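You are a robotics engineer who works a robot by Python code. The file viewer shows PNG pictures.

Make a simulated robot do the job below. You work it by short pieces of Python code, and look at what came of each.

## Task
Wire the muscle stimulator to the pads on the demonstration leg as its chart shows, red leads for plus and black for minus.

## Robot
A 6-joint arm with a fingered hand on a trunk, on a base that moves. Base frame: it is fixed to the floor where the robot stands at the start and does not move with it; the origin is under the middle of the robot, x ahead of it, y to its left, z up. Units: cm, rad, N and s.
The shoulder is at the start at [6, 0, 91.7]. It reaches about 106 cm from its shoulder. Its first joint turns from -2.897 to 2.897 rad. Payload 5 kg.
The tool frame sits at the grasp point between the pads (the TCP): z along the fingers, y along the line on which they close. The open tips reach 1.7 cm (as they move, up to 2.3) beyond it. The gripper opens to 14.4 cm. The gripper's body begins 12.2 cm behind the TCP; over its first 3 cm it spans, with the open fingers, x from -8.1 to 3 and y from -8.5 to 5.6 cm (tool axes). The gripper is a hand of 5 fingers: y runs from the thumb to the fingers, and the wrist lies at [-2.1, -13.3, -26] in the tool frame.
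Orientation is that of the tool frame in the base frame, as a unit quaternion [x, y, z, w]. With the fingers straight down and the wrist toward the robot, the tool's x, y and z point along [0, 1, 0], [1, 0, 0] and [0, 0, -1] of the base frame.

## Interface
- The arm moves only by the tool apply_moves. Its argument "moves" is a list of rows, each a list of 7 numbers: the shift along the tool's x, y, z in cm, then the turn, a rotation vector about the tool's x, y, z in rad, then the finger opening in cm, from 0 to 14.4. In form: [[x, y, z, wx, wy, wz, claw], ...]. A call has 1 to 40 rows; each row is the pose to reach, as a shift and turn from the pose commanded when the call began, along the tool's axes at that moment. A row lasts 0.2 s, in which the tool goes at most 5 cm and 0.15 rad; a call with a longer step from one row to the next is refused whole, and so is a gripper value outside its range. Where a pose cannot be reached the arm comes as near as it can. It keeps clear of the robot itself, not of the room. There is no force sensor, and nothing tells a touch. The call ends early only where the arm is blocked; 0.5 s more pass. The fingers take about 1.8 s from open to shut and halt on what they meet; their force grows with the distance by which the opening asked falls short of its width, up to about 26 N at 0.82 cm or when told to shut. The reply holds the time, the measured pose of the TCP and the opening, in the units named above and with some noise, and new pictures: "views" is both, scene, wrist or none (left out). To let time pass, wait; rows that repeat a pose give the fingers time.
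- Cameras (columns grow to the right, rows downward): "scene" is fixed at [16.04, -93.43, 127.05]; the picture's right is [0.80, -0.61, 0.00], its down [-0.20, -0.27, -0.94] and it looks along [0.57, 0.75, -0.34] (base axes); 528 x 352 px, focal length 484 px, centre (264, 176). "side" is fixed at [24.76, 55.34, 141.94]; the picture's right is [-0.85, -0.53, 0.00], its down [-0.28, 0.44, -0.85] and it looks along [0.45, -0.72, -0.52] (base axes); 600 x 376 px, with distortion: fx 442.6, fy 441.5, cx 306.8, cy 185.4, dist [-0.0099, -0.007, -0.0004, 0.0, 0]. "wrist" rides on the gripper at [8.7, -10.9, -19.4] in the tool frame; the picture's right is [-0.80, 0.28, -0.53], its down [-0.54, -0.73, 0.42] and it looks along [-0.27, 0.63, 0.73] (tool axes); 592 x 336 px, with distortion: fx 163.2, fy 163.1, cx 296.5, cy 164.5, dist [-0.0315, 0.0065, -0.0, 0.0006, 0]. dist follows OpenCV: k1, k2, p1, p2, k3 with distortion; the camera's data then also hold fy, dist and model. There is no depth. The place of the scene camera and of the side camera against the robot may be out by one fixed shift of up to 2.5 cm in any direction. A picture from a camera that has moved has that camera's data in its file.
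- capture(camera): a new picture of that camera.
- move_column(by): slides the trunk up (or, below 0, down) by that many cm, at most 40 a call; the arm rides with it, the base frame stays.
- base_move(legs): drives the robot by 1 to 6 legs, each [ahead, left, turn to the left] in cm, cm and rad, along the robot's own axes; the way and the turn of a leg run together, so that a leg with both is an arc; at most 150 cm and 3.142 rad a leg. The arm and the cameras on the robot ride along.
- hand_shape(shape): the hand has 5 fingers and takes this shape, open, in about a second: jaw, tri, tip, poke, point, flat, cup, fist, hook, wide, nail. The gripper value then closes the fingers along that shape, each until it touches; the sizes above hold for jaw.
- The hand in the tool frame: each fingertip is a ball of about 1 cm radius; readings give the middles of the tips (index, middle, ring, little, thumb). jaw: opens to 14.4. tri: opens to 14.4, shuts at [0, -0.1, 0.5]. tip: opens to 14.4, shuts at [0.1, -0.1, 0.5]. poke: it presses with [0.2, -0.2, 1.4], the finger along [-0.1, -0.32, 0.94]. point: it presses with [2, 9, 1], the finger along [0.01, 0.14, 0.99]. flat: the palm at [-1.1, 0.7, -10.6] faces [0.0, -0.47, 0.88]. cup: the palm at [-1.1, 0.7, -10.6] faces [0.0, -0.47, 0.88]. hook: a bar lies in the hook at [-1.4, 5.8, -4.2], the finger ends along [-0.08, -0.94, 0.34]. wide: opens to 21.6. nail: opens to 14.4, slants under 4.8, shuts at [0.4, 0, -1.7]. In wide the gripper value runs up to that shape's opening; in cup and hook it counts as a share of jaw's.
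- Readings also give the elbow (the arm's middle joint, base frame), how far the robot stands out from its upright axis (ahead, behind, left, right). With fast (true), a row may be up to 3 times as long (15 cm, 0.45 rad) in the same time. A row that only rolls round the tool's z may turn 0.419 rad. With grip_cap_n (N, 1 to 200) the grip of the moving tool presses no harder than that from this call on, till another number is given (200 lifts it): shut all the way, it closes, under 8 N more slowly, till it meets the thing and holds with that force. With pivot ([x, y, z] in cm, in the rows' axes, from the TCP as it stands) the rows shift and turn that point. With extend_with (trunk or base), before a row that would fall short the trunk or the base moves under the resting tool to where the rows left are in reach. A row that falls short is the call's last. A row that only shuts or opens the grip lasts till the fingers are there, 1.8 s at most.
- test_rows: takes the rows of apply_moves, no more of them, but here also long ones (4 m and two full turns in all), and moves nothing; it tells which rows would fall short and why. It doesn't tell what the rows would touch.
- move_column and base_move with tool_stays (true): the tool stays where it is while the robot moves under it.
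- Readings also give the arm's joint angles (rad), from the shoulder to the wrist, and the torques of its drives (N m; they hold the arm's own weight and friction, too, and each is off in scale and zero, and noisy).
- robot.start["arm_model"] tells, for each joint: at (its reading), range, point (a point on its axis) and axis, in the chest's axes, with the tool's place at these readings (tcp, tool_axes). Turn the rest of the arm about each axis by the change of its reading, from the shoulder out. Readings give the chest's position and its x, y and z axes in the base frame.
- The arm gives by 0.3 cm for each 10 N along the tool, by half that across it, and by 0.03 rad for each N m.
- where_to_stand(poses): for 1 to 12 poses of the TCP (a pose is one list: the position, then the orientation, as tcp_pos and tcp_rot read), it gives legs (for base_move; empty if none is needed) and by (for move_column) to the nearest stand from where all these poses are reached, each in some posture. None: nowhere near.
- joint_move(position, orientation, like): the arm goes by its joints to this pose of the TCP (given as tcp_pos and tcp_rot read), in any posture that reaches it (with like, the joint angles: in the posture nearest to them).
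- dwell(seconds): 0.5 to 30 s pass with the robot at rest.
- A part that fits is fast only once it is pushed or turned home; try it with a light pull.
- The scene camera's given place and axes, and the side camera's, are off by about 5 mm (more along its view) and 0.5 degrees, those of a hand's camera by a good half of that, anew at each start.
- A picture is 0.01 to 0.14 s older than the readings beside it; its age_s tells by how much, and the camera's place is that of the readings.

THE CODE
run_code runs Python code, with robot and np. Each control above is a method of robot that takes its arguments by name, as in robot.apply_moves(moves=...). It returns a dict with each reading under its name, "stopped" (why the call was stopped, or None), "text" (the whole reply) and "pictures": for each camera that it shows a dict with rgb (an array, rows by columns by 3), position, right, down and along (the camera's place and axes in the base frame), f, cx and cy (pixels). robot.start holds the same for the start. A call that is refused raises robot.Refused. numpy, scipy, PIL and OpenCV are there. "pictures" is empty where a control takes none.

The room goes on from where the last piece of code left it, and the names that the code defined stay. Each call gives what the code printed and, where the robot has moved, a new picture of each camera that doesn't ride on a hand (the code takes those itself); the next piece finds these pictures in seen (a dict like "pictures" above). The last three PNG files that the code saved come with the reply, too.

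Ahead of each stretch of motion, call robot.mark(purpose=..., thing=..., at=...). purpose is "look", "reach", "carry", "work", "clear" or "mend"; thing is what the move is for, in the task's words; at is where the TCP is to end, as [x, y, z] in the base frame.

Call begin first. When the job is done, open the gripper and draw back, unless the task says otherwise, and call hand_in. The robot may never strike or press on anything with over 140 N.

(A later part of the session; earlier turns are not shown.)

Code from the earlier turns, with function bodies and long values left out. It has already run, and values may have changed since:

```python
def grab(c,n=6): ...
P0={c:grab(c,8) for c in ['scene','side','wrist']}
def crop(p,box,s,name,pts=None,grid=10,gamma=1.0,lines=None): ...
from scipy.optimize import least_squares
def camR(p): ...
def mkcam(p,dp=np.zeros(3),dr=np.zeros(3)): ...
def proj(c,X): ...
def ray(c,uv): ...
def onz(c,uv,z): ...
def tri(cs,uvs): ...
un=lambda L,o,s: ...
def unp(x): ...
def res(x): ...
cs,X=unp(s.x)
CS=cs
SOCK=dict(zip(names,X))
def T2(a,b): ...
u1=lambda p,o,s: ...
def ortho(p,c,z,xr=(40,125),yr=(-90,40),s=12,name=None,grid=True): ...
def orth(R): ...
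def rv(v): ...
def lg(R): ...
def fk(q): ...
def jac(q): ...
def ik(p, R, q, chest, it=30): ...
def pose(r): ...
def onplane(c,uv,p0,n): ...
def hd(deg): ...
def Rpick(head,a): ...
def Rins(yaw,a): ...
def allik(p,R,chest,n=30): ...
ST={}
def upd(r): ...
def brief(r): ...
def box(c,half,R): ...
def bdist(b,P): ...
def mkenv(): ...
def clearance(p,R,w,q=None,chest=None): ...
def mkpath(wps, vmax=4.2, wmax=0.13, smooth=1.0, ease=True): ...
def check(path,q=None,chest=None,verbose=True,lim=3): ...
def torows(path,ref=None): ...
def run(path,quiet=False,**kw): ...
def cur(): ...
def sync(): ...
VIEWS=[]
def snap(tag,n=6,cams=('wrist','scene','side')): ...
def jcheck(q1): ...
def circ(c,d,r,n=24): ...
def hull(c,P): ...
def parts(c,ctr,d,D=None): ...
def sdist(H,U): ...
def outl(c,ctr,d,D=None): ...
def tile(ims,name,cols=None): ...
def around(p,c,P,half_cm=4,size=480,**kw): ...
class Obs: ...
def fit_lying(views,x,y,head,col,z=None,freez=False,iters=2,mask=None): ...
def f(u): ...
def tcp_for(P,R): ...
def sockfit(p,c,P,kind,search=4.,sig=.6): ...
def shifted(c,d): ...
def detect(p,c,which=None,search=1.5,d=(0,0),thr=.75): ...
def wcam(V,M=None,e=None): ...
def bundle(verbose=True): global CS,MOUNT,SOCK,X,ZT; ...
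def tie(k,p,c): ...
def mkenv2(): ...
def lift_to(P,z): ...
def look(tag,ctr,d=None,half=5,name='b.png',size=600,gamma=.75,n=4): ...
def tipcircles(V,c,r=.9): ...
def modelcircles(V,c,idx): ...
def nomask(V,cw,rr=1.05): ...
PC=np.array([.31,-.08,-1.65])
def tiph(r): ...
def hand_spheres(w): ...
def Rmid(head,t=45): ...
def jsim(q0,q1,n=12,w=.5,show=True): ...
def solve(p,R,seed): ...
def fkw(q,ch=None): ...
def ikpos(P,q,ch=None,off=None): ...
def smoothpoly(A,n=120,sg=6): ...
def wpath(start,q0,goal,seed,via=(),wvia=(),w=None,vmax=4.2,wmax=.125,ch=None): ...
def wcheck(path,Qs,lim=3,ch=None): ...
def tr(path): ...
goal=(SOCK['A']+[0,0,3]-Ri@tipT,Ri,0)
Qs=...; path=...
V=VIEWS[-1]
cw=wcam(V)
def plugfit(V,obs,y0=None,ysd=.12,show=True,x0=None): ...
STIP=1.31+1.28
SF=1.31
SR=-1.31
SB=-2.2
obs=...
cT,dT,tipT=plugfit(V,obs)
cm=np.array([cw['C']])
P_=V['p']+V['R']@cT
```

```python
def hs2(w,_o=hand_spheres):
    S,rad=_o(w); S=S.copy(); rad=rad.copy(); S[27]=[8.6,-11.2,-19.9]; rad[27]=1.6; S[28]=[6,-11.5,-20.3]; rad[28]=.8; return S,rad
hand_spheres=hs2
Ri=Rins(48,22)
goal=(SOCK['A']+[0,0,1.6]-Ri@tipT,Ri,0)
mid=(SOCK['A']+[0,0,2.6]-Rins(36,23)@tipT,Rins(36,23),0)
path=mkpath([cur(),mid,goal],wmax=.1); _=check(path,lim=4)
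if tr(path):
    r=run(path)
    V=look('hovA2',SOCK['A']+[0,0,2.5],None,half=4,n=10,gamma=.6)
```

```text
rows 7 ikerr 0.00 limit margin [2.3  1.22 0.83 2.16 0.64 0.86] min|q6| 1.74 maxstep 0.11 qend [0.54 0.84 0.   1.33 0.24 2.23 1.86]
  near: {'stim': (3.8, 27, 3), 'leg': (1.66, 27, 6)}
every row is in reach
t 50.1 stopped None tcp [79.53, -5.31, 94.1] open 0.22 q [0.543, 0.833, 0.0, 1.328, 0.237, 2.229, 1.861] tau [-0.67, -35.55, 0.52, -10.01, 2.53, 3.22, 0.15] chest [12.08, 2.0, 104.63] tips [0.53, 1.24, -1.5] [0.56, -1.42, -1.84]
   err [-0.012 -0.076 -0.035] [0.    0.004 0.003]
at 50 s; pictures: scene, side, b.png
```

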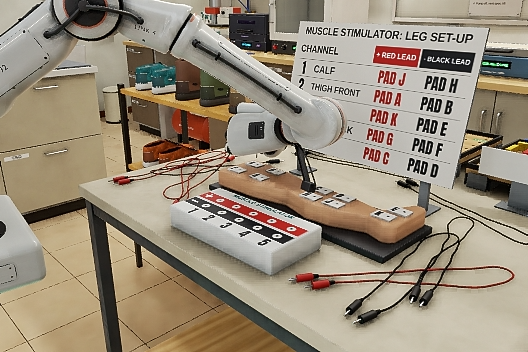

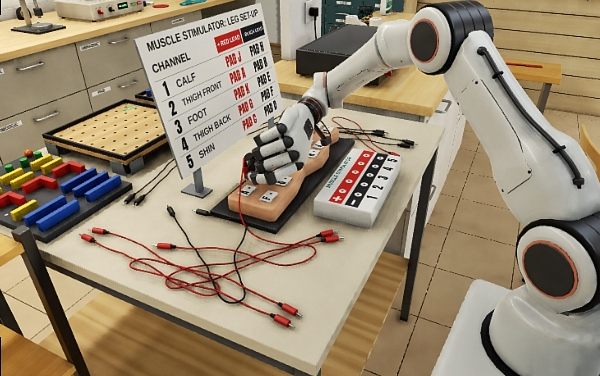

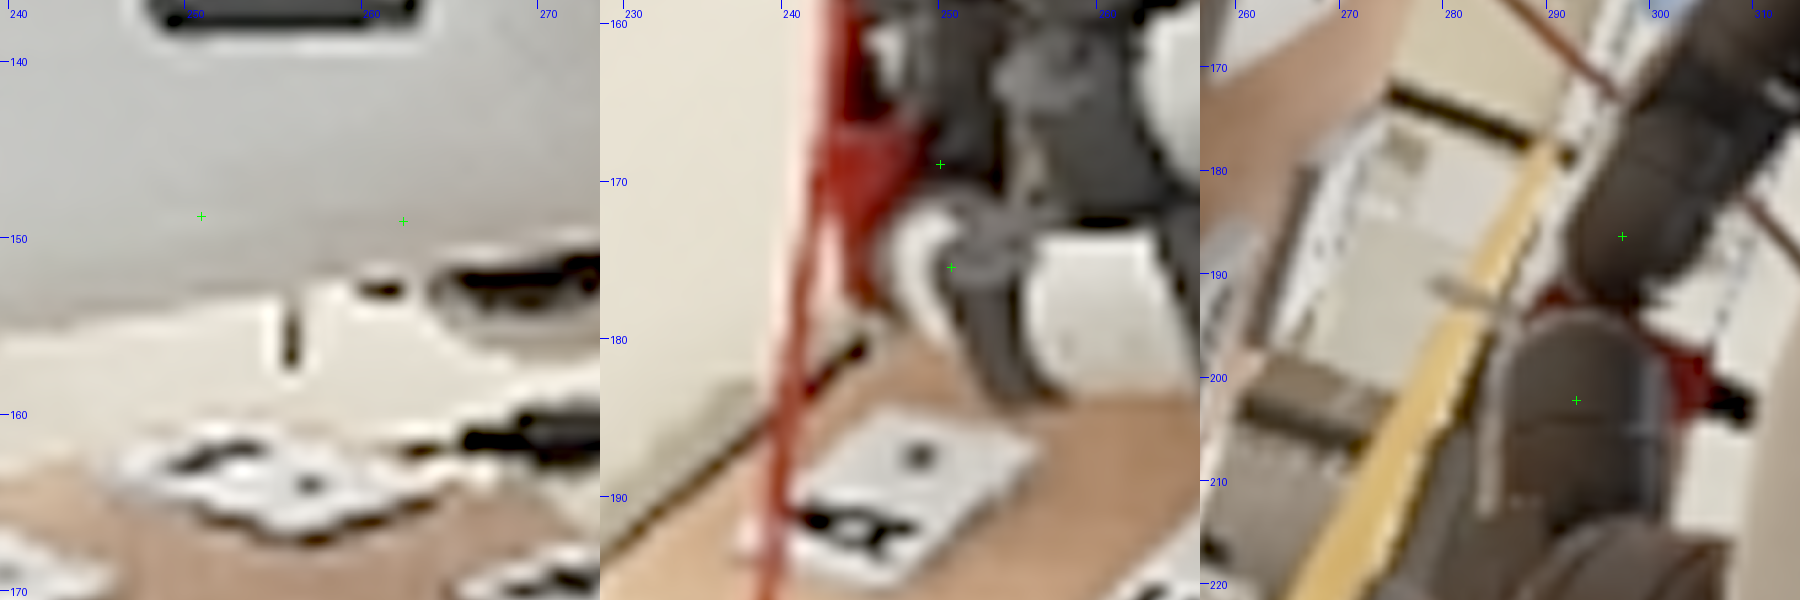

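```python
V=VIEWS[-1]; cw=wcam(V)
V['side']=grab('side',6); V['scene']=grab('scene',6)
obs=[('wrist',STIP,(278.8,191),.4),('wrist',SF,(287.8,194),.6),('wrist',SR,(305.2,200.6),.5),('wrist',SB,(310,203),1.),('side',SR,(245.7,167.5),.6),('scene',STIP,(256,157.4),.4),('scene',STIP-.9,(256,153.8),.5)]
cT,dT,tipT=plugfit(V,obs); P_=V['p']+V['R']@cT; D_=V['R']@dT
def diff(a,b,k=2.5): return {'img':128+k*(a['img']-b['img'])}
tile([crop(V['side'],(236,158,262,194),20,None,gamma=.8),crop(V['side'],(236,158,262,194),20,None,gamma=.8,lines=outl(CS['side'],P_,D_),pts=proj(CS['side'],SOCK['A'][None])),crop(diff(V['side'],P0['side']),(236,158,262,194),20,None)],'a.png')
tile([crop(V['scene'],(243,143,269,170),20,None,gamma=.8,lines=outl(CS['scene'],P_,D_),pts=proj(CS['scene'],SOCK['A'][None])),crop(V['wrist'],(258,178,318,208),18,None,gamma=.7,lines=outl(cw,P_,D_),pts=proj(cw,SOCK['A'][None]))],'b.png')
```

```text
centre [-0.089  0.041 -0.827] a 25.0 side 2.2 tip tool [2.257 0.14  0.267] res [ 1.1  0.3 -0.4 -0.8 -1.1 -0.2 -0.5 -0.1  1.1 -0.2 -0.3 -1.7  0.5 -0.8  0.6 -0.7] 
  world tip [79.018 -5.662 91.91 ] dir [ 0.002  0.064 -0.998]
at 50 s; pictures: a.png
```

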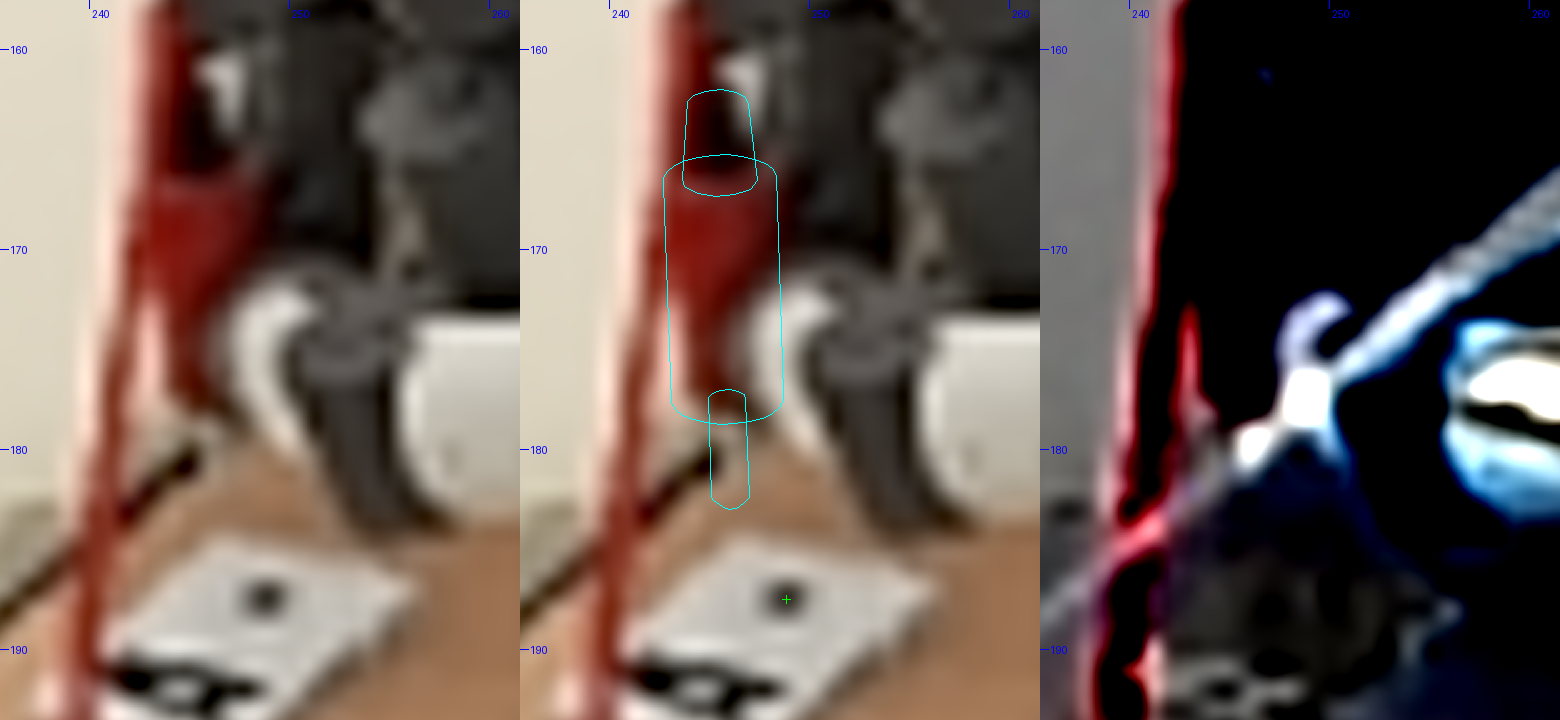

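View /workdir/runs/start0/b.png

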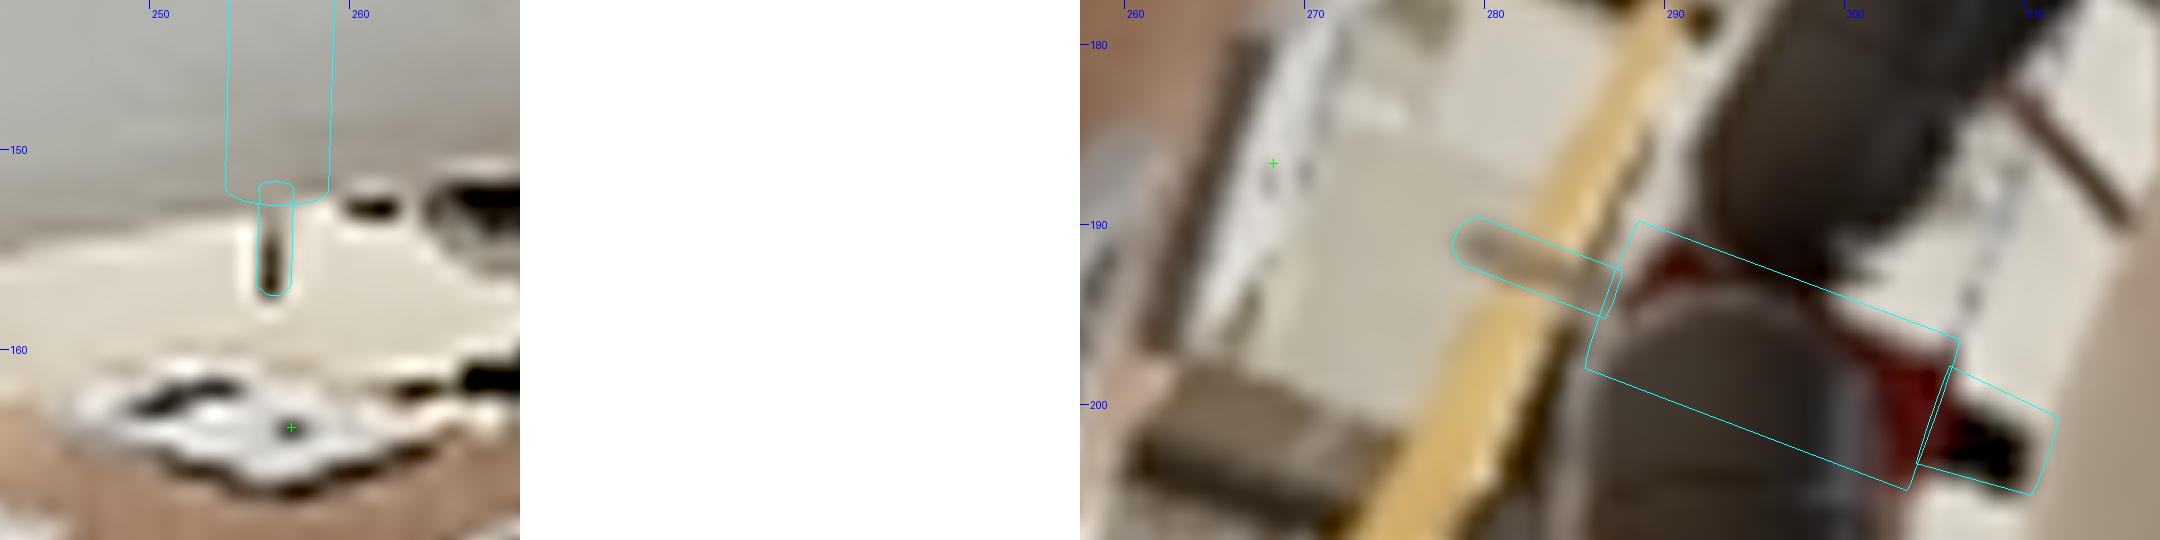

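```python
def register(V,extra=None,which=None,thr=.85,search=2,sp=.08,sr=.003,show=True):
    V['e']=np.zeros(6); cw=wcam(V); o=detect(V['wrist'],cw,which=which,search=search,thr=thr) if which!=[] else {}
    o.update(extra or {}); ks=list(o)
    if not ks: return {}
    f=lambda e:np.r_[e[:3]/sp,e[3:]/sr,((proj(wcam(V,None,e),np.array([SOCK[k] for k in ks]))-np.array([o[k] for k in ks]))/.2).ravel()]
    s=least_squares(f,np.zeros(6),loss='soft_l1',f_scale=1.5,x_scale=[.1]*3+[.003]*3); V['e']=s.x; d=s.fun[6:].reshape(-1,2)*.2
    V['obs']={k:np.array(o[k]) for k,x in zip(ks,d) if np.abs(x).max()<.8}
    if show: print('e',s.x,{k:x.round(1).tolist() for k,x in zip(ks,d)})
    return o
register(V,extra={'A':np.array([268.2,187.6])},which=['B','G','F'],thr=.6)
cw=wcam(V)
obs=[('wrist',STIP,(278.8,191),.3),('wrist',SF,(287.6,194),.5),('wrist',SR,(305.2,200.6),.5),('wrist',SB,(310,203),1.),('side',SR,(245.7,166.8),.4),('side',SF,(246.7,177),.4),('scene',STIP,(256,157.2),.35),('scene',STIP-.9,(256,153.8),.5)]
cT,dT,tipT=plugfit(V,obs); print(SOCK['A'])
crop(V['wrist'],(200,130,320,250),8,'a.png',gamma=.8,pts=proj(cw,X))
```

```text
e [-0.042  0.033 -0.026  0.    -0.     0.   ] {'B': [0.0, 0.1], 'G': [-0.0, -0.1], 'F': [-0.1, 0.3], 'A': [0.1, -0.6]}
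centre [-0.099 -0.001 -0.911] a 22.9 side 1.0 tip tool [2.286 0.045 0.096] res [ 0.7  0.1 -0.1 -0.8 -0.4  0.   0.1  0.2  1.4 -0.  -0.  -0.8 -0.6  0.7  0.9  0.2  0.7 -0.5] 
  world tip [78.935 -5.818 91.92 ] dir [-0.007  0.024 -1.   ]
[78.837 -6.242 90.435]
at 50 s; pictures: a.png
```

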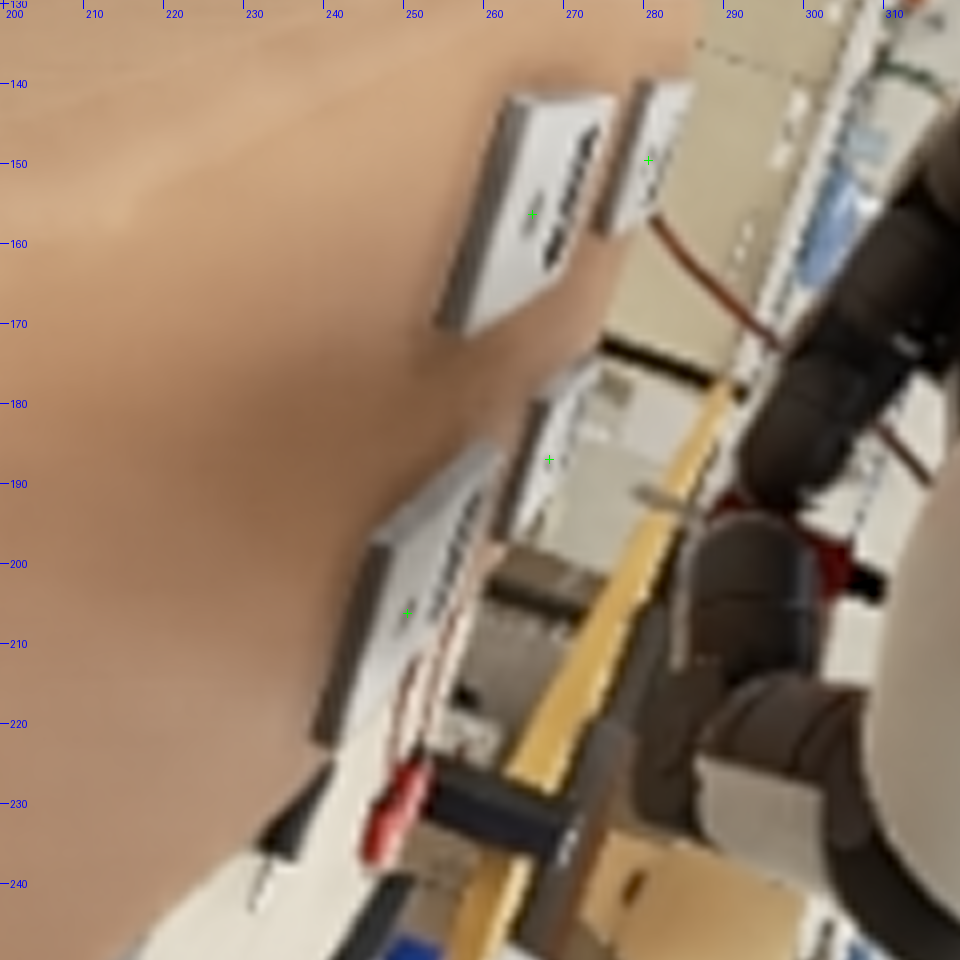

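```python
def tipgoal(V,tipT,target,Rnew=None):
    """commanded pose that brings the measured tip to target, given the standing offset between command and fit"""
    e=V.get('e',np.zeros(6)); R=rv(e[3:])@V['R']; p=V['p']+e[:3]; cp,cR,w=V['cmd']
    off=(p+R@tipT)-(cp+cR@tipT); Rn=cR if Rnew is None else Rnew
    return (np.array(target)-off-Rn@tipT,Rn,w)
g=tipgoal(V,tipT,SOCK['A']+[0,0,.35],Rins(48,24))
path=mkpath([cur(),(*g,3)]); _=check(path,lim=2)
r=run(path)
def look2(tag,k,name='b.png',half=2.6,size=600,fit=None,gamma=.7,up=1.6):
    V=snap(tag,10); V['side']=grab('side',4); register(V,thr=.8); cw=wcam(V); e=V['e']; R=rv(e[3:])@V['R']; p=V['p']+e[:3]
    ims=[]
    for c,cc in [('scene',CS['scene']),('side',CS['side']),('wrist',cw)]:
        pts=[proj(cc,SOCK[k])]
        if fit is not None: pts+=list(proj(cc,np.array([p+R@(fit[0]+fit[1]*s_) for s_ in (STIP,SR)])))
        ims.append(around(V[c],cc,SOCK[k]+[0,0,up],half,size,pts=pts,gamma=gamma,grid=5))
    tile(ims,name); 
    if fit is not None: print('tip - socket by last fit',p+R@(fit[0]+fit[1]*STIP)-SOCK[k])
    return V
V=look2('hovA3','A',fit=(cT,dT))
```

```text
rows 3 ikerr 0.00 limit margin [2.32 1.21 1.24 2.62 0.64 1.11] min|q6| 2.20 maxstep 0.02 qend [0.54 0.85 0.   1.32 0.23 2.2  1.89]
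  near: {'leg': (1.25, 27, 2)}
t 51.0 stopped None tcp [79.59, -5.62, 93.02] open 0.27 q [0.539, 0.846, 0.0, 1.316, 0.23, 2.206, 1.888] tau [-0.92, -36.06, 1.11, -10.17, 2.51, 3.17, 0.06] chest [12.08, 1.99, 104.63] tips [0.53, 1.24, -1.5] [0.56, -1.42, -1.84]
   err [ 0.095 -0.018  0.048] [0.002 0.002 0.002]
tip - socket by last fit [0.153 0.029 0.457]
at 51 s; pictures: scene, side, b.png
```

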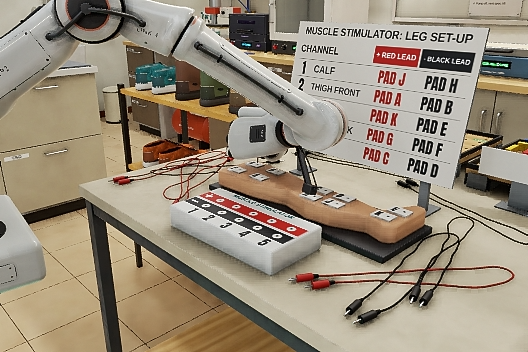

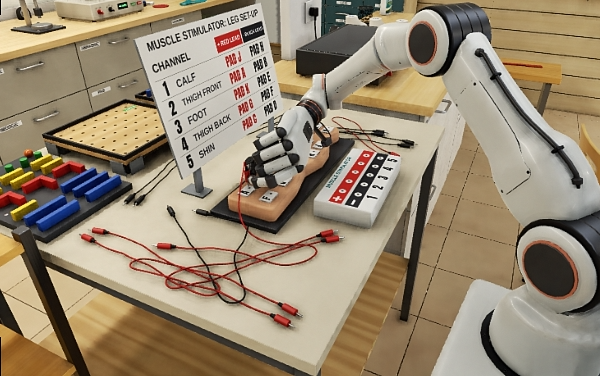

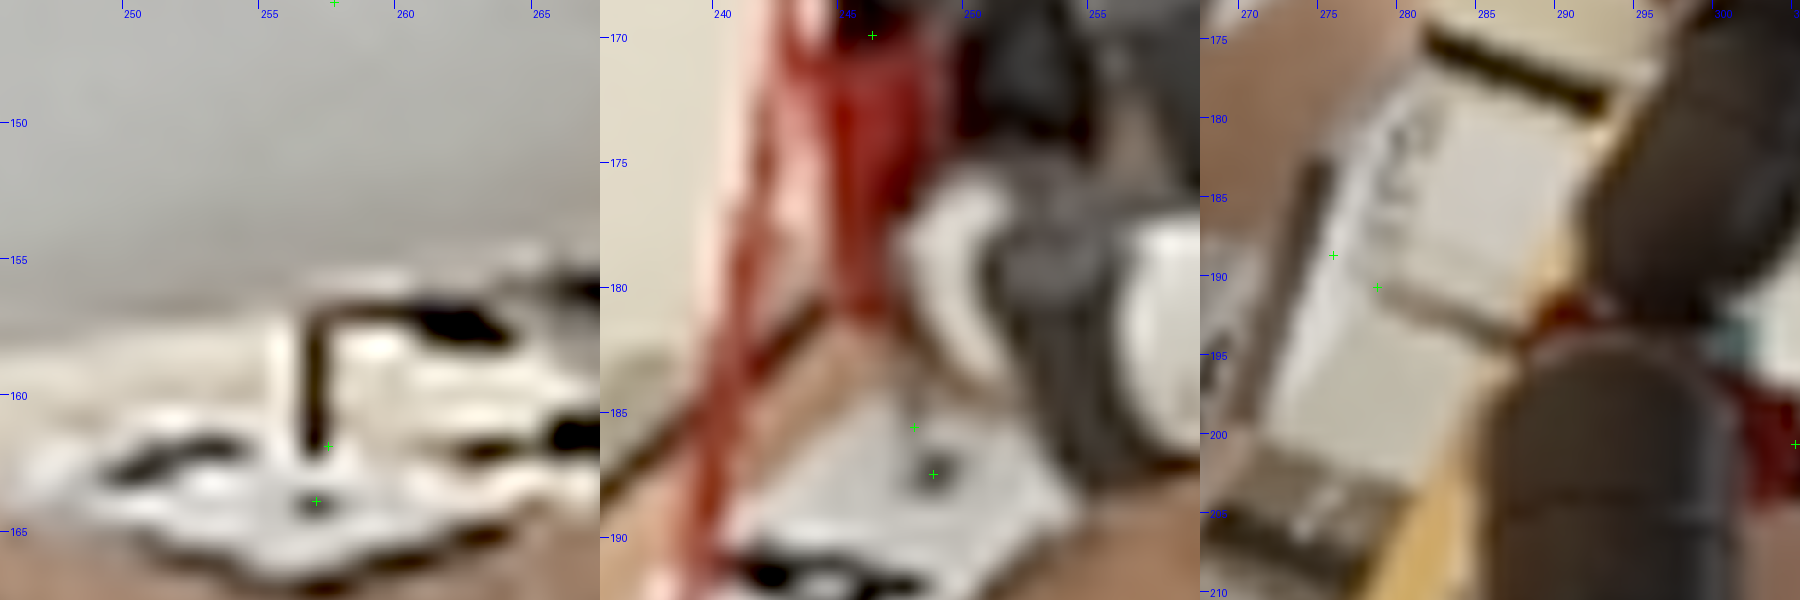

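```python
robot.mark(purpose='work',thing='red plug into pad A',at=(ST['cp']-[0,0,1.8]).tolist())
def pivot(pose_,pt,Rn,dz=0,dxy=(0,0)):
    p,R,w=pose_; return (p+R@pt-Rn@pt+np.array([dxy[0],dxy[1],dz]),Rn,w)
g0=pivot(cur(),tipT,ST['cR'],-.05,(-.11,-.04))
path=[g0]+[pivot(g0,tipT,g0[1],dz) for dz in (-.3,-.6,-.9)]
r=run(path)
V=look2('insA1','A',fit=(cT,dT))
```

```text
t 52.4 stopped None tcp [79.38, -5.74, 92.02] open 0.31 q [0.541, 0.859, 0.0, 1.319, 0.234, 2.192, 1.881] tau [-0.92, -33.96, 0.91, -9.49, 2.04, 2.59, 0.17] chest [12.06, 2.0, 104.64] tips [0.53, 1.24, -1.5] [0.44, -1.36, -1.81]
   err [-0.005 -0.098 -0.002] [-0.     0.001  0.002]
e [-0.057  0.005 -0.315  0.     0.    -0.   ] {'A': [-0.1, -0.1]}
tip - socket by last fit [-0.111 -0.091 -0.857]
at 53 s; pictures: scene, side, b.png
```

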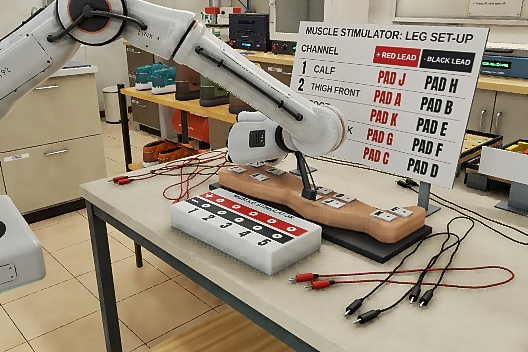

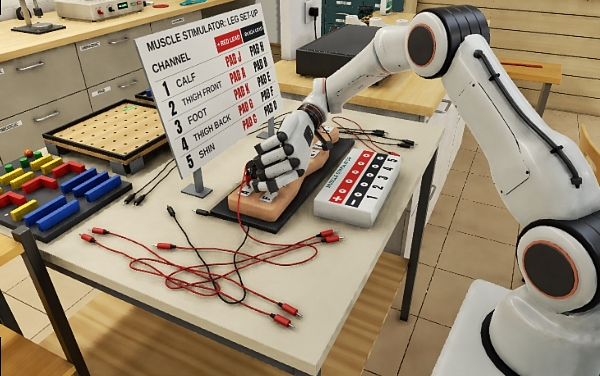

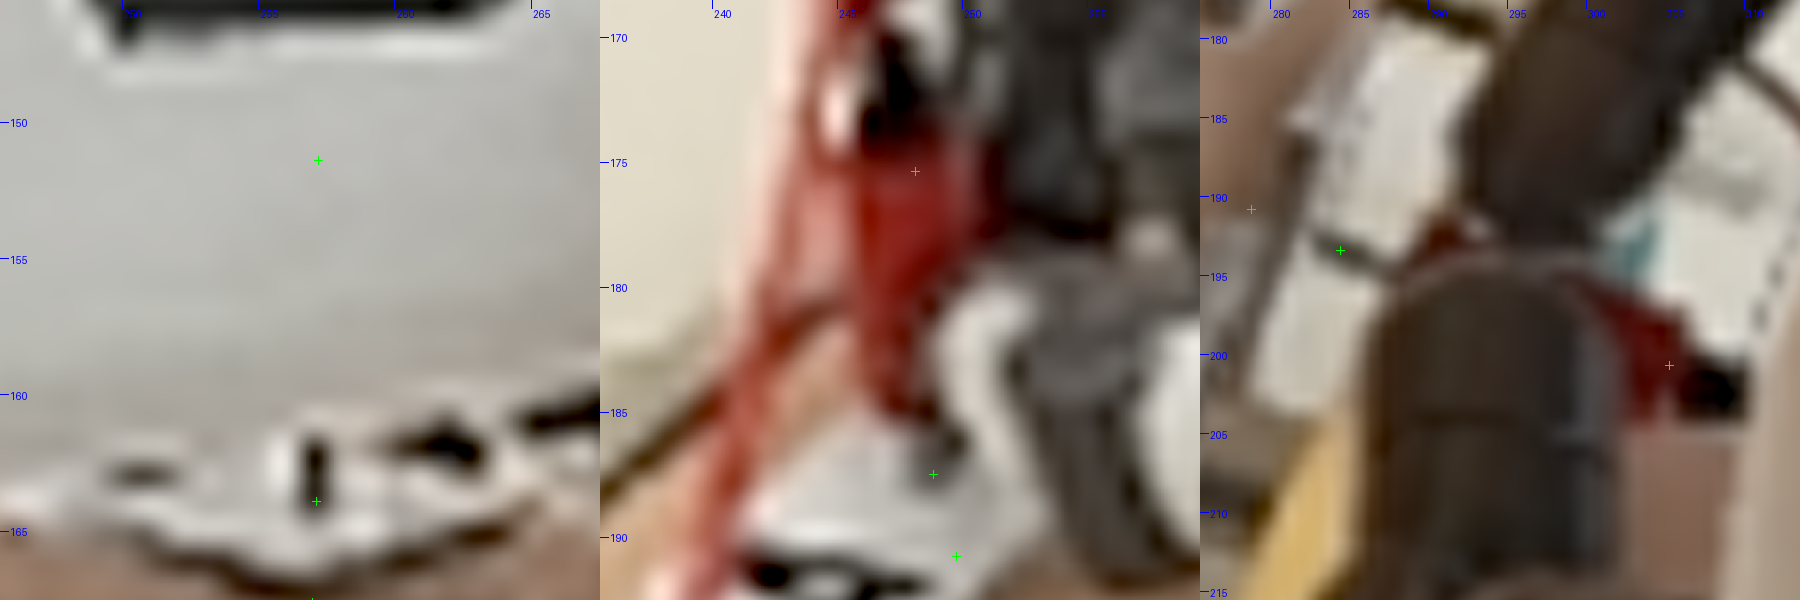

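```python
V['obs']={}; V['e']=np.zeros(6)
g0=cur()
path=[pivot(g0,cT,Rins(48,24+da),dz) for da,dz in [(1,-.3),(2,-.6),(2.5,-.85),(3,-1.05)]]
r=run(path)
def look2(tag,k,name='b.png',half=2.6,size=600,fit=None,gamma=.7,up=1.6,reg=False):
    V=snap(tag,10); V['side']=grab('side',4)
    if reg: register(V,thr=.88)
    cw=wcam(V); e=V.get('e',np.zeros(6)); R=rv(e[3:])@V['R']; p=V['p']+e[:3]; ims=[]
    for c,cc in [('scene',CS['scene']),('side',CS['side']),('wrist',cw)]:
        pts=[proj(cc,SOCK[k])]
        if fit is not None: pts+=list(proj(cc,np.array([p+R@(fit[0]+fit[1]*s_) for s_ in (STIP,SR)])))
        ims.append(around(V[c],cc,SOCK[k]+[0,0,up],half,size,pts=pts,gamma=gamma,grid=5))
    tile(ims,name); 
    if fit is not None: print('tip - socket by last fit',p+R@(fit[0]+fit[1]*STIP)-SOCK[k])
    return V
V=look2('insA2','A',fit=(cT,dT))
```

```text
t 53.7 stopped None tcp [79.43, -5.76, 91.21] open 0.3 q [0.532, 0.859, 0.0, 1.314, 0.227, 2.159, 1.939] tau [-0.51, -31.39, 0.81, -8.77, 0.87, 1.27, 0.25] chest [12.03, 2.0, 104.64] tips [0.53, 1.24, -1.5] [0.43, -1.19, -1.91]
   err [ 0.062 -0.099  0.279] [ 0.001  0.001 -0.001]
tip - socket by last fit [-0.081 -0.193 -1.306]
at 54 s; pictures: scene, side, b.png
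```

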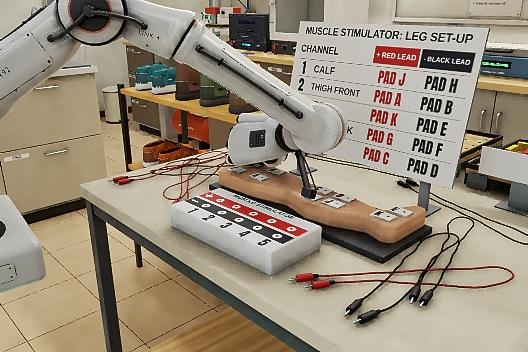

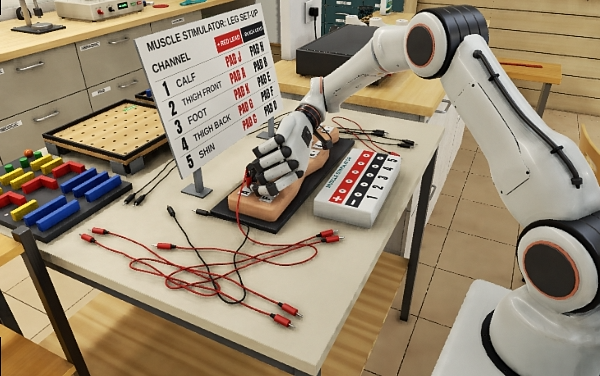

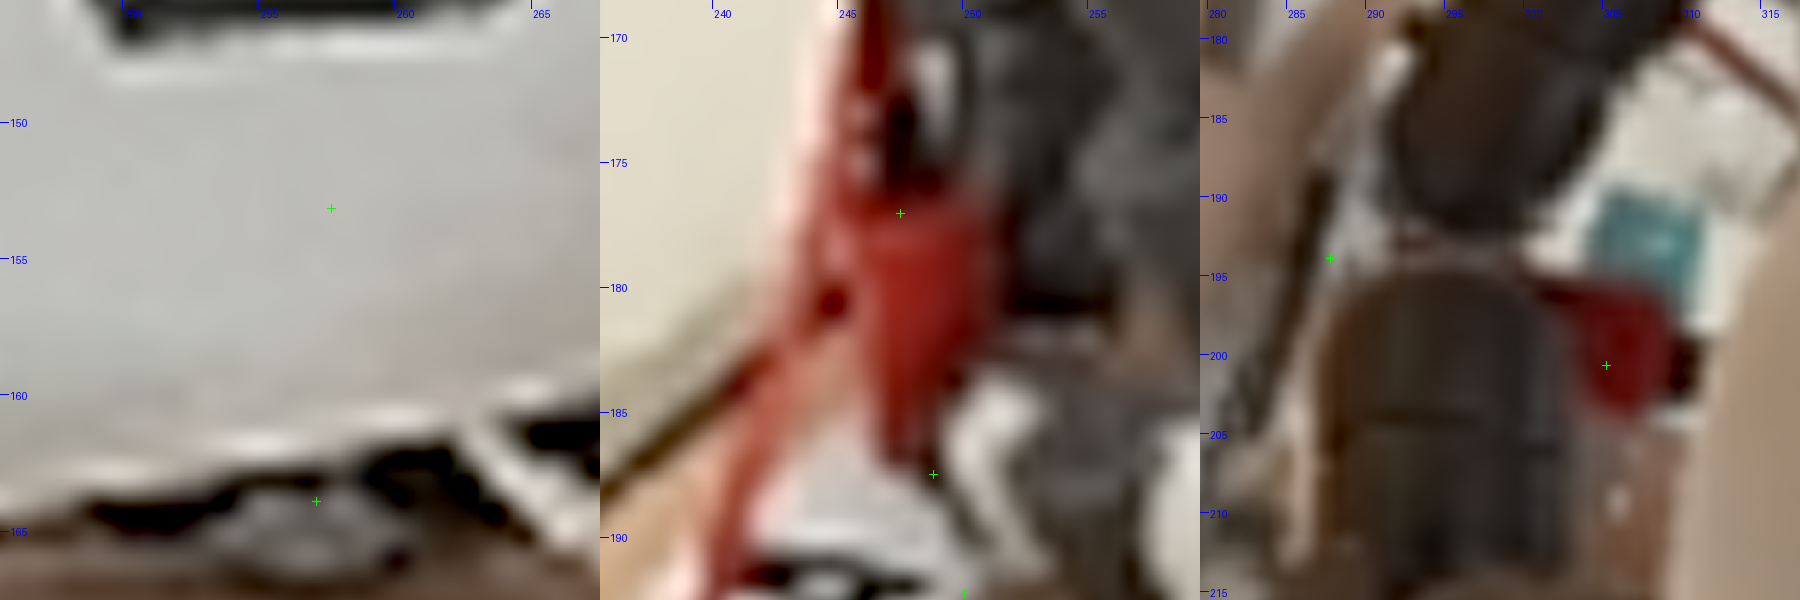

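```python
g0=cur(); Rr=g0[1]; hv=hd(48)
def ballpose(P,R,w): return (np.array(P)-R@PC,R,w)
PC=np.array([.42,-.08,-1.65])
bias=ST['p']-ST['cp']; bias[2]=0
g1=ballpose(SOCK['A']+[0,0,2.35]-bias,Rr,2.0)
path=[(g0[0]+[0,0,.3],Rr,2.0),(g0[0]+[0,0,.45],Rr,2.0)]+mkpath([(g0[0]+[0,0,.45],Rr,2.0),(g1[0]-.5*hv,Rr,2.0,4),(*g1,4)])
r=run(path)
V=look2('reA1','A')
```

```text
t 55.7 stopped None tcp [79.73, -4.92, 92.39] open 2.01 q [0.518, 0.836, 0.0, 1.318, 0.237, 2.159, 1.962] tau [-0.76, -34.62, 0.57, -10.48, 2.36, 3.29, 0.04] chest [12.08, 2.0, 104.63] tips [0.39, 2.15, -1.57] [0.26, -2.25, -1.76]
   err [-0.096 -0.065 -0.02 ] [ 0.001  0.001 -0.001]
at 56 s; pictures: scene, side, b.png
```

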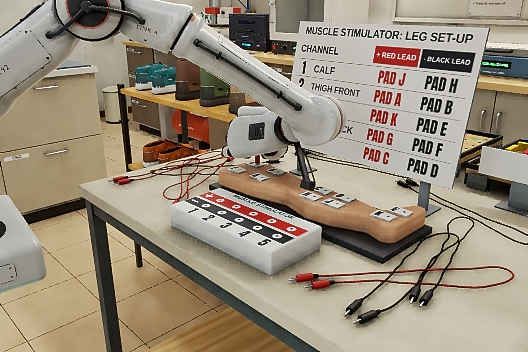

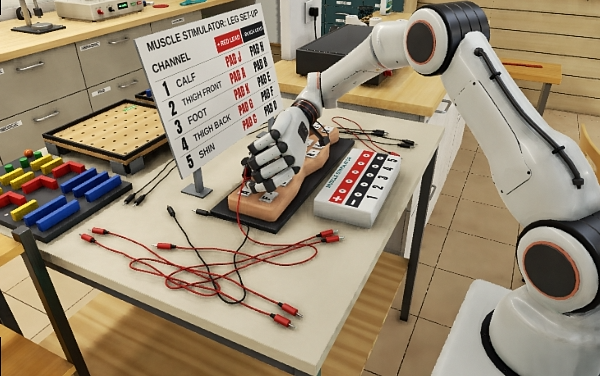

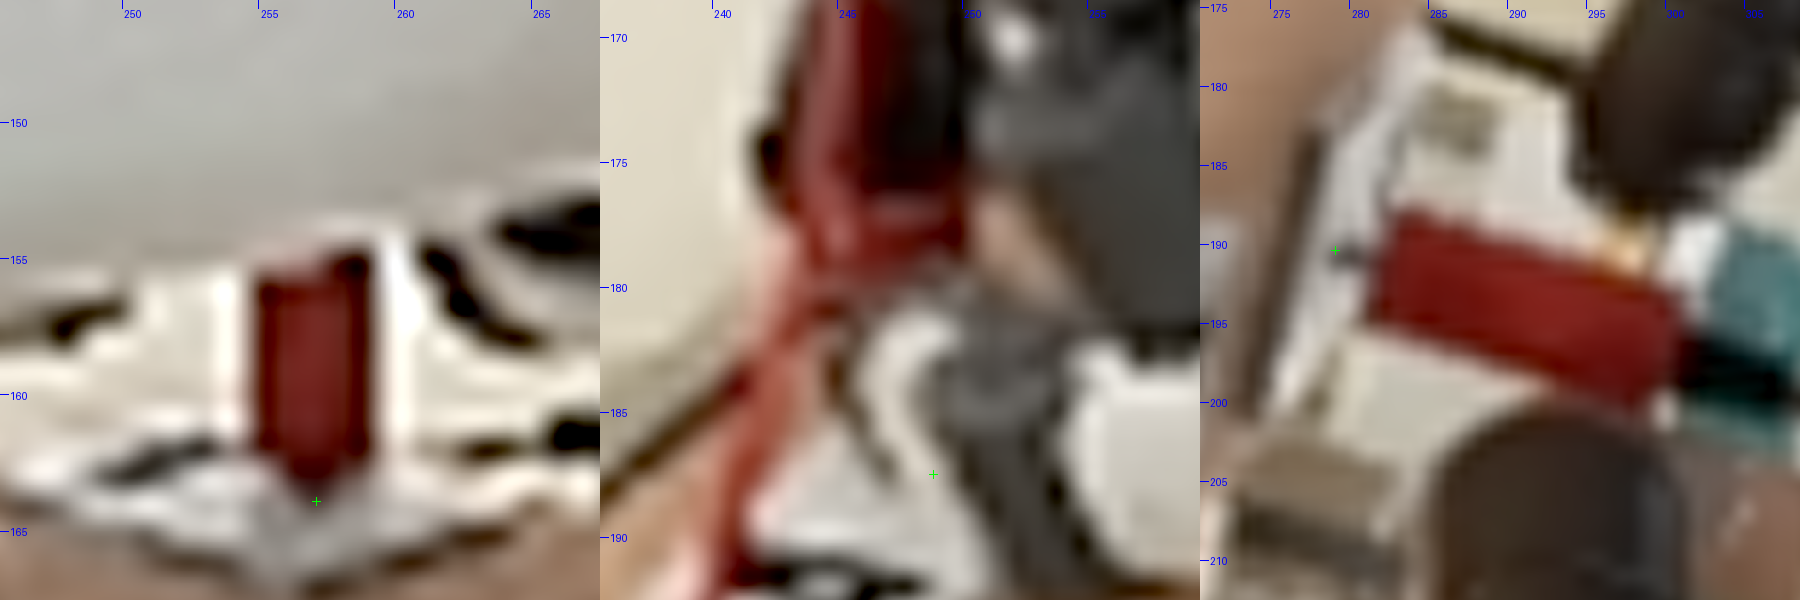

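```python
g0=cur()
r=run([(g0[0],g0[1],0)],grip_cap_n=25)
r=run([(g0[0]-[0,0,dz],g0[1],0) for dz in (.25,.5,.7,.85)])
V=look2('reA2','A')
```

```text
t 57.2 stopped None tcp [79.75, -4.89, 92.43] open 0.61 q [0.518, 0.838, 0.0, 1.318, 0.239, 2.161, 1.96] tau [-0.26, -34.55, 0.66, -9.66, 1.88, 2.61, 0.11] chest [12.08, 2.01, 104.64] tips [0.77, 1.06, -1.63] [0.32, -1.49, -1.69]
   err [-0.076 -0.035  0.02 ] [0.005 0.    0.001]
t 58.5 stopped None tcp [79.73, -4.8, 92.24] open 0.63 q [0.518, 0.843, 0.0, 1.316, 0.243, 2.155, 1.967] tau [-0.64, -26.89, 0.9, -6.84, -0.4, -0.27, 0.35] chest [12.05, 1.89, 104.75] tips [0.89, 1.04, -1.66] [0.19, -1.5, -1.94]
   err [-0.096  0.055  0.68 ] [ 0.004  0.004 -0.004]
at 59 s; pictures: scene, side, b.png
```

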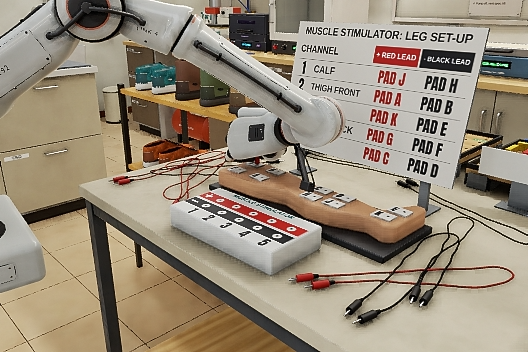

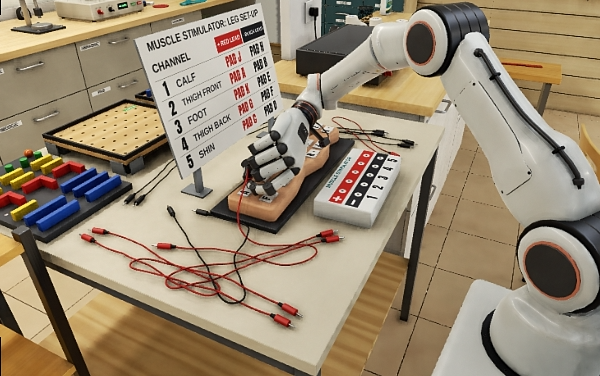

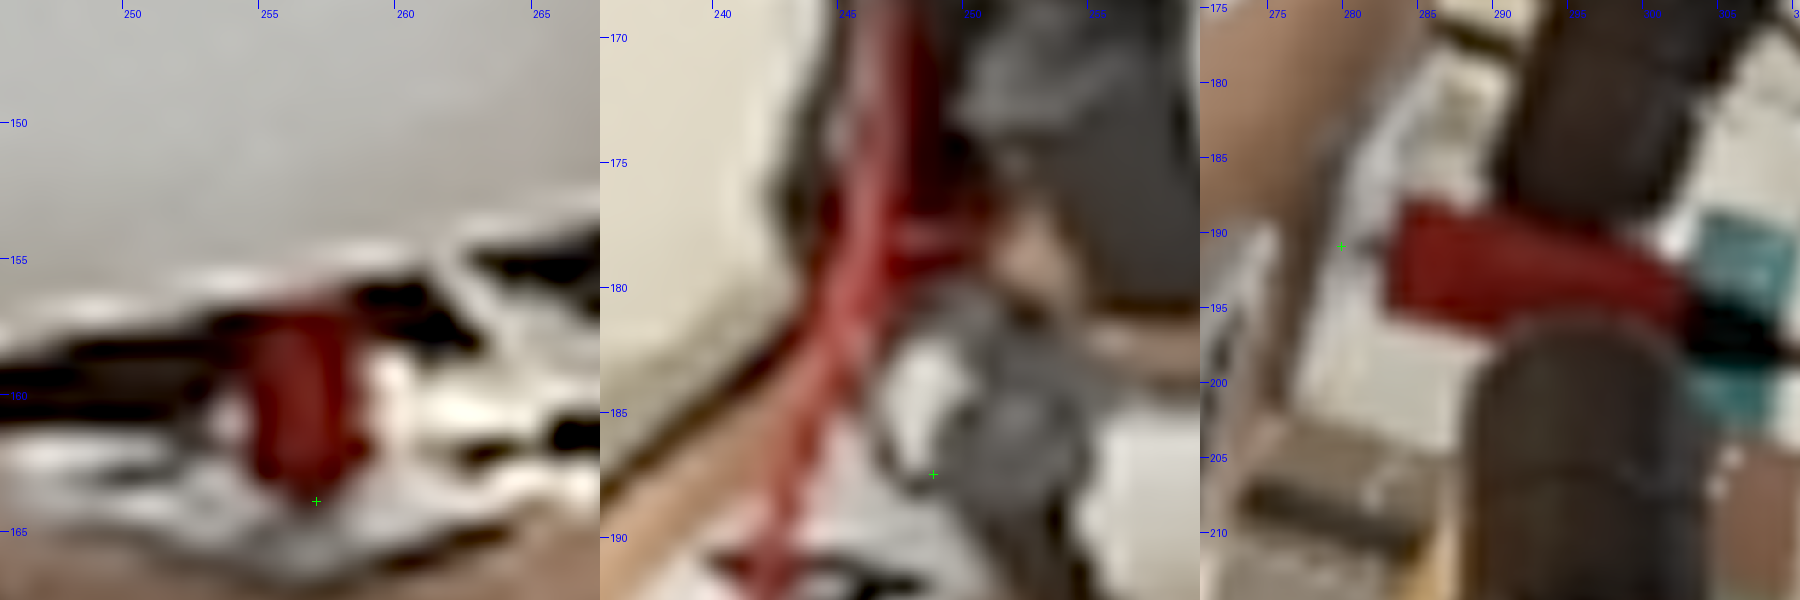

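```python
g1=cur(); lv=hd(48+90)
r=run([(g1[0]-[0,0,dz]-s_*lv,g1[1],0) for dz,s_ in [(.1,.15),(.3,.2),(.5,.2),(.6,.2)]])
V=look2('reA3','A')
```

```text
t 59.6 stopped None tcp [80.01, -5.07, 91.73] open 0.65 q [0.518, 0.853, 0.0, 1.307, 0.244, 2.152, 1.969] tau [0.37, -24.63, 0.72, -7.23, -0.8, -1.2, 0.31] chest [12.01, 1.91, 104.75] tips [0.89, 1.04, -1.66] [0.13, -1.51, -1.84]
   err [ 0.035 -0.082  0.77 ] [ 0.006  0.007 -0.004]
at 60 s; pictures: scene, side, b.png
```

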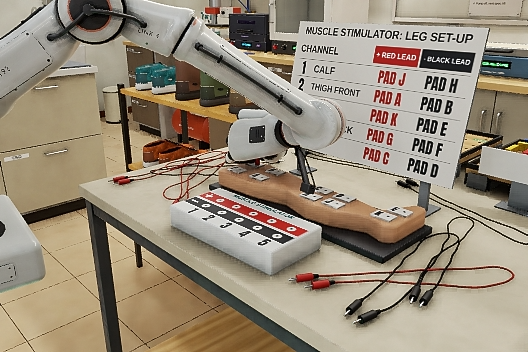

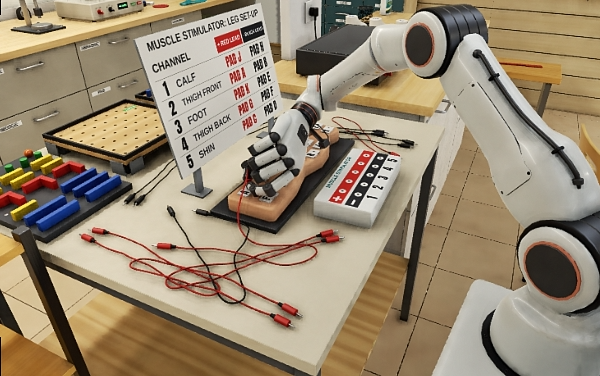

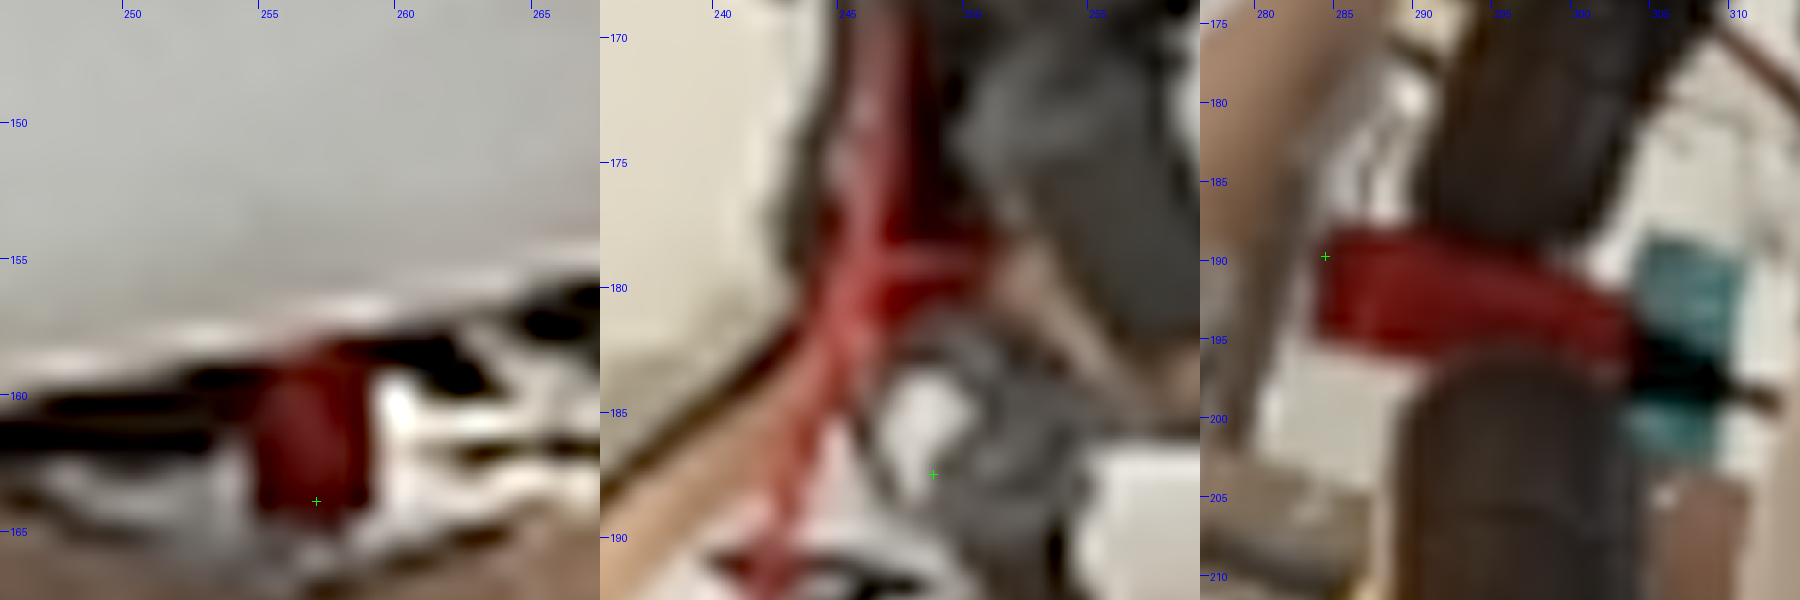

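```python
g2=cur()
r=run([(g2[0]+[0,0,dz],g2[1],0) for dz in (.4,.75,.95)])
V=look2('reA4','A')
```

```text
t 60.4 stopped None tcp [79.86, -4.94, 91.98] open 0.57 q [0.518, 0.85, 0.0, 1.309, 0.239, 2.157, 1.965] tau [0.34, -35.23, 0.73, -10.76, 2.45, 2.45, -0.16] chest [12.15, 1.98, 104.7] tips [0.91, 1.08, -1.58] [0.18, -1.45, -1.8]
   err [-0.115  0.048  0.07 ] [ 0.005  0.007 -0.003]
at 60 s; pictures: scene, side, b.png
```

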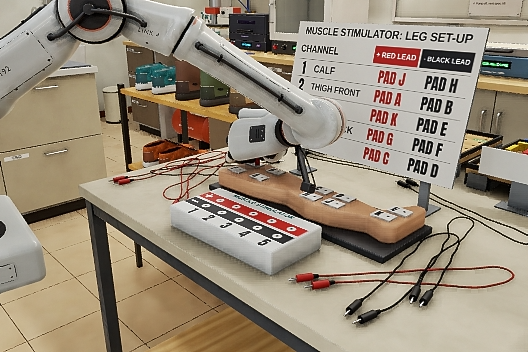

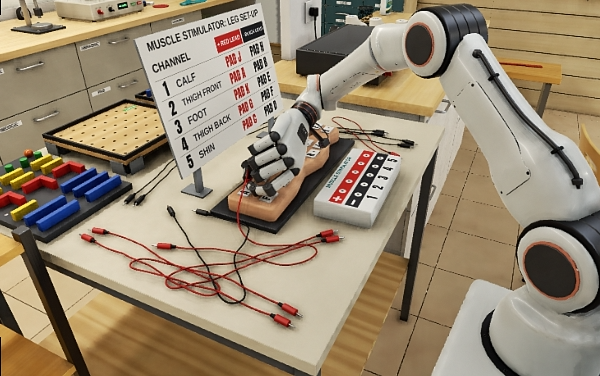

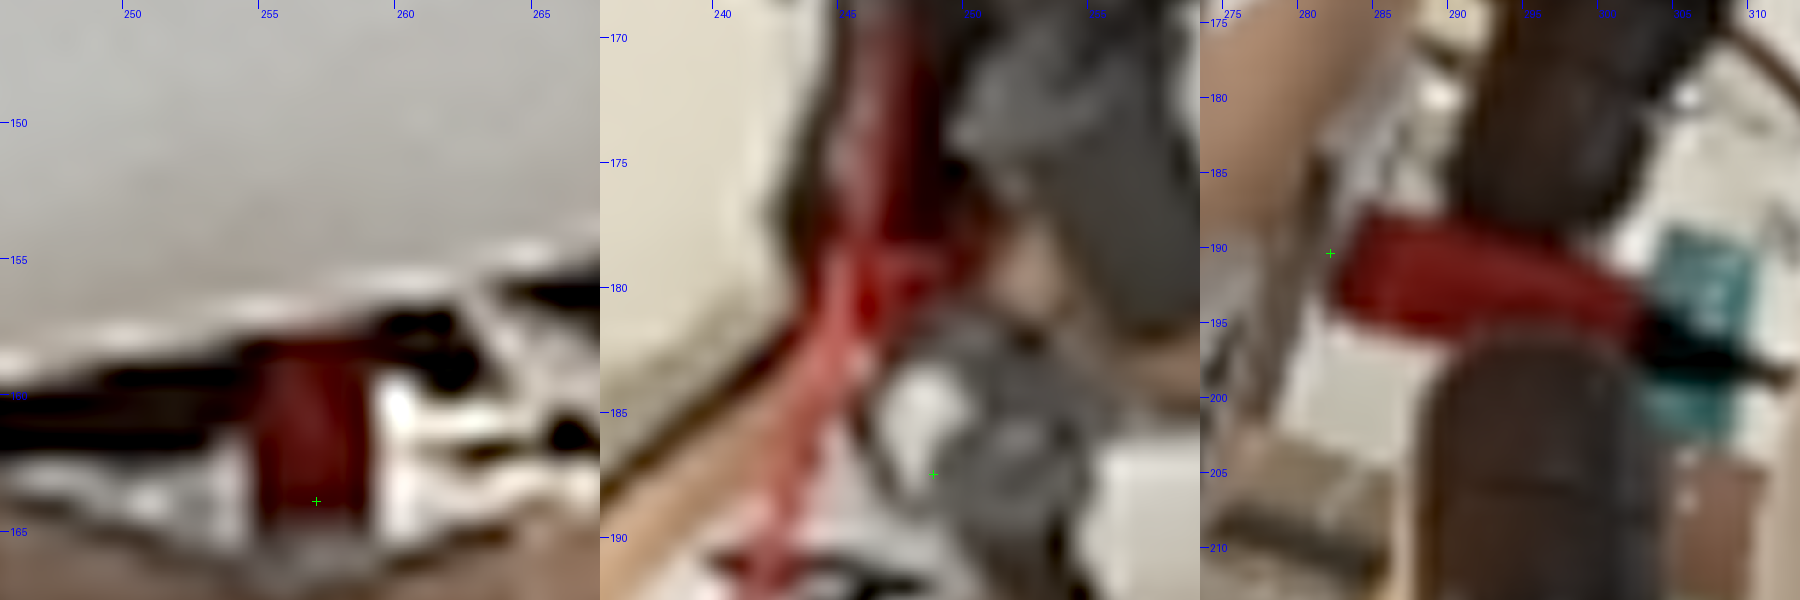

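```python
r=run([(g2[0]+[0,0,dz],g2[1],0) for dz in (1.1,1.25)])
V=look2('reA5','A')
```

```text
t 61.2 stopped None tcp [79.86, -5.01, 91.85] open 0.51 q [0.518, 0.846, 0.0, 1.311, 0.237, 2.159, 1.963] tau [0.02, -38.78, 0.61, -12.63, 3.85, 3.85, -0.32] chest [12.19, 1.98, 104.7] tips [0.91, 1.08, -1.58] [0.37, -1.51, -1.87]
   err [-0.115 -0.022 -0.36 ] [ 0.005  0.007 -0.003]
at 61 s; pictures: scene, side, b.png
```

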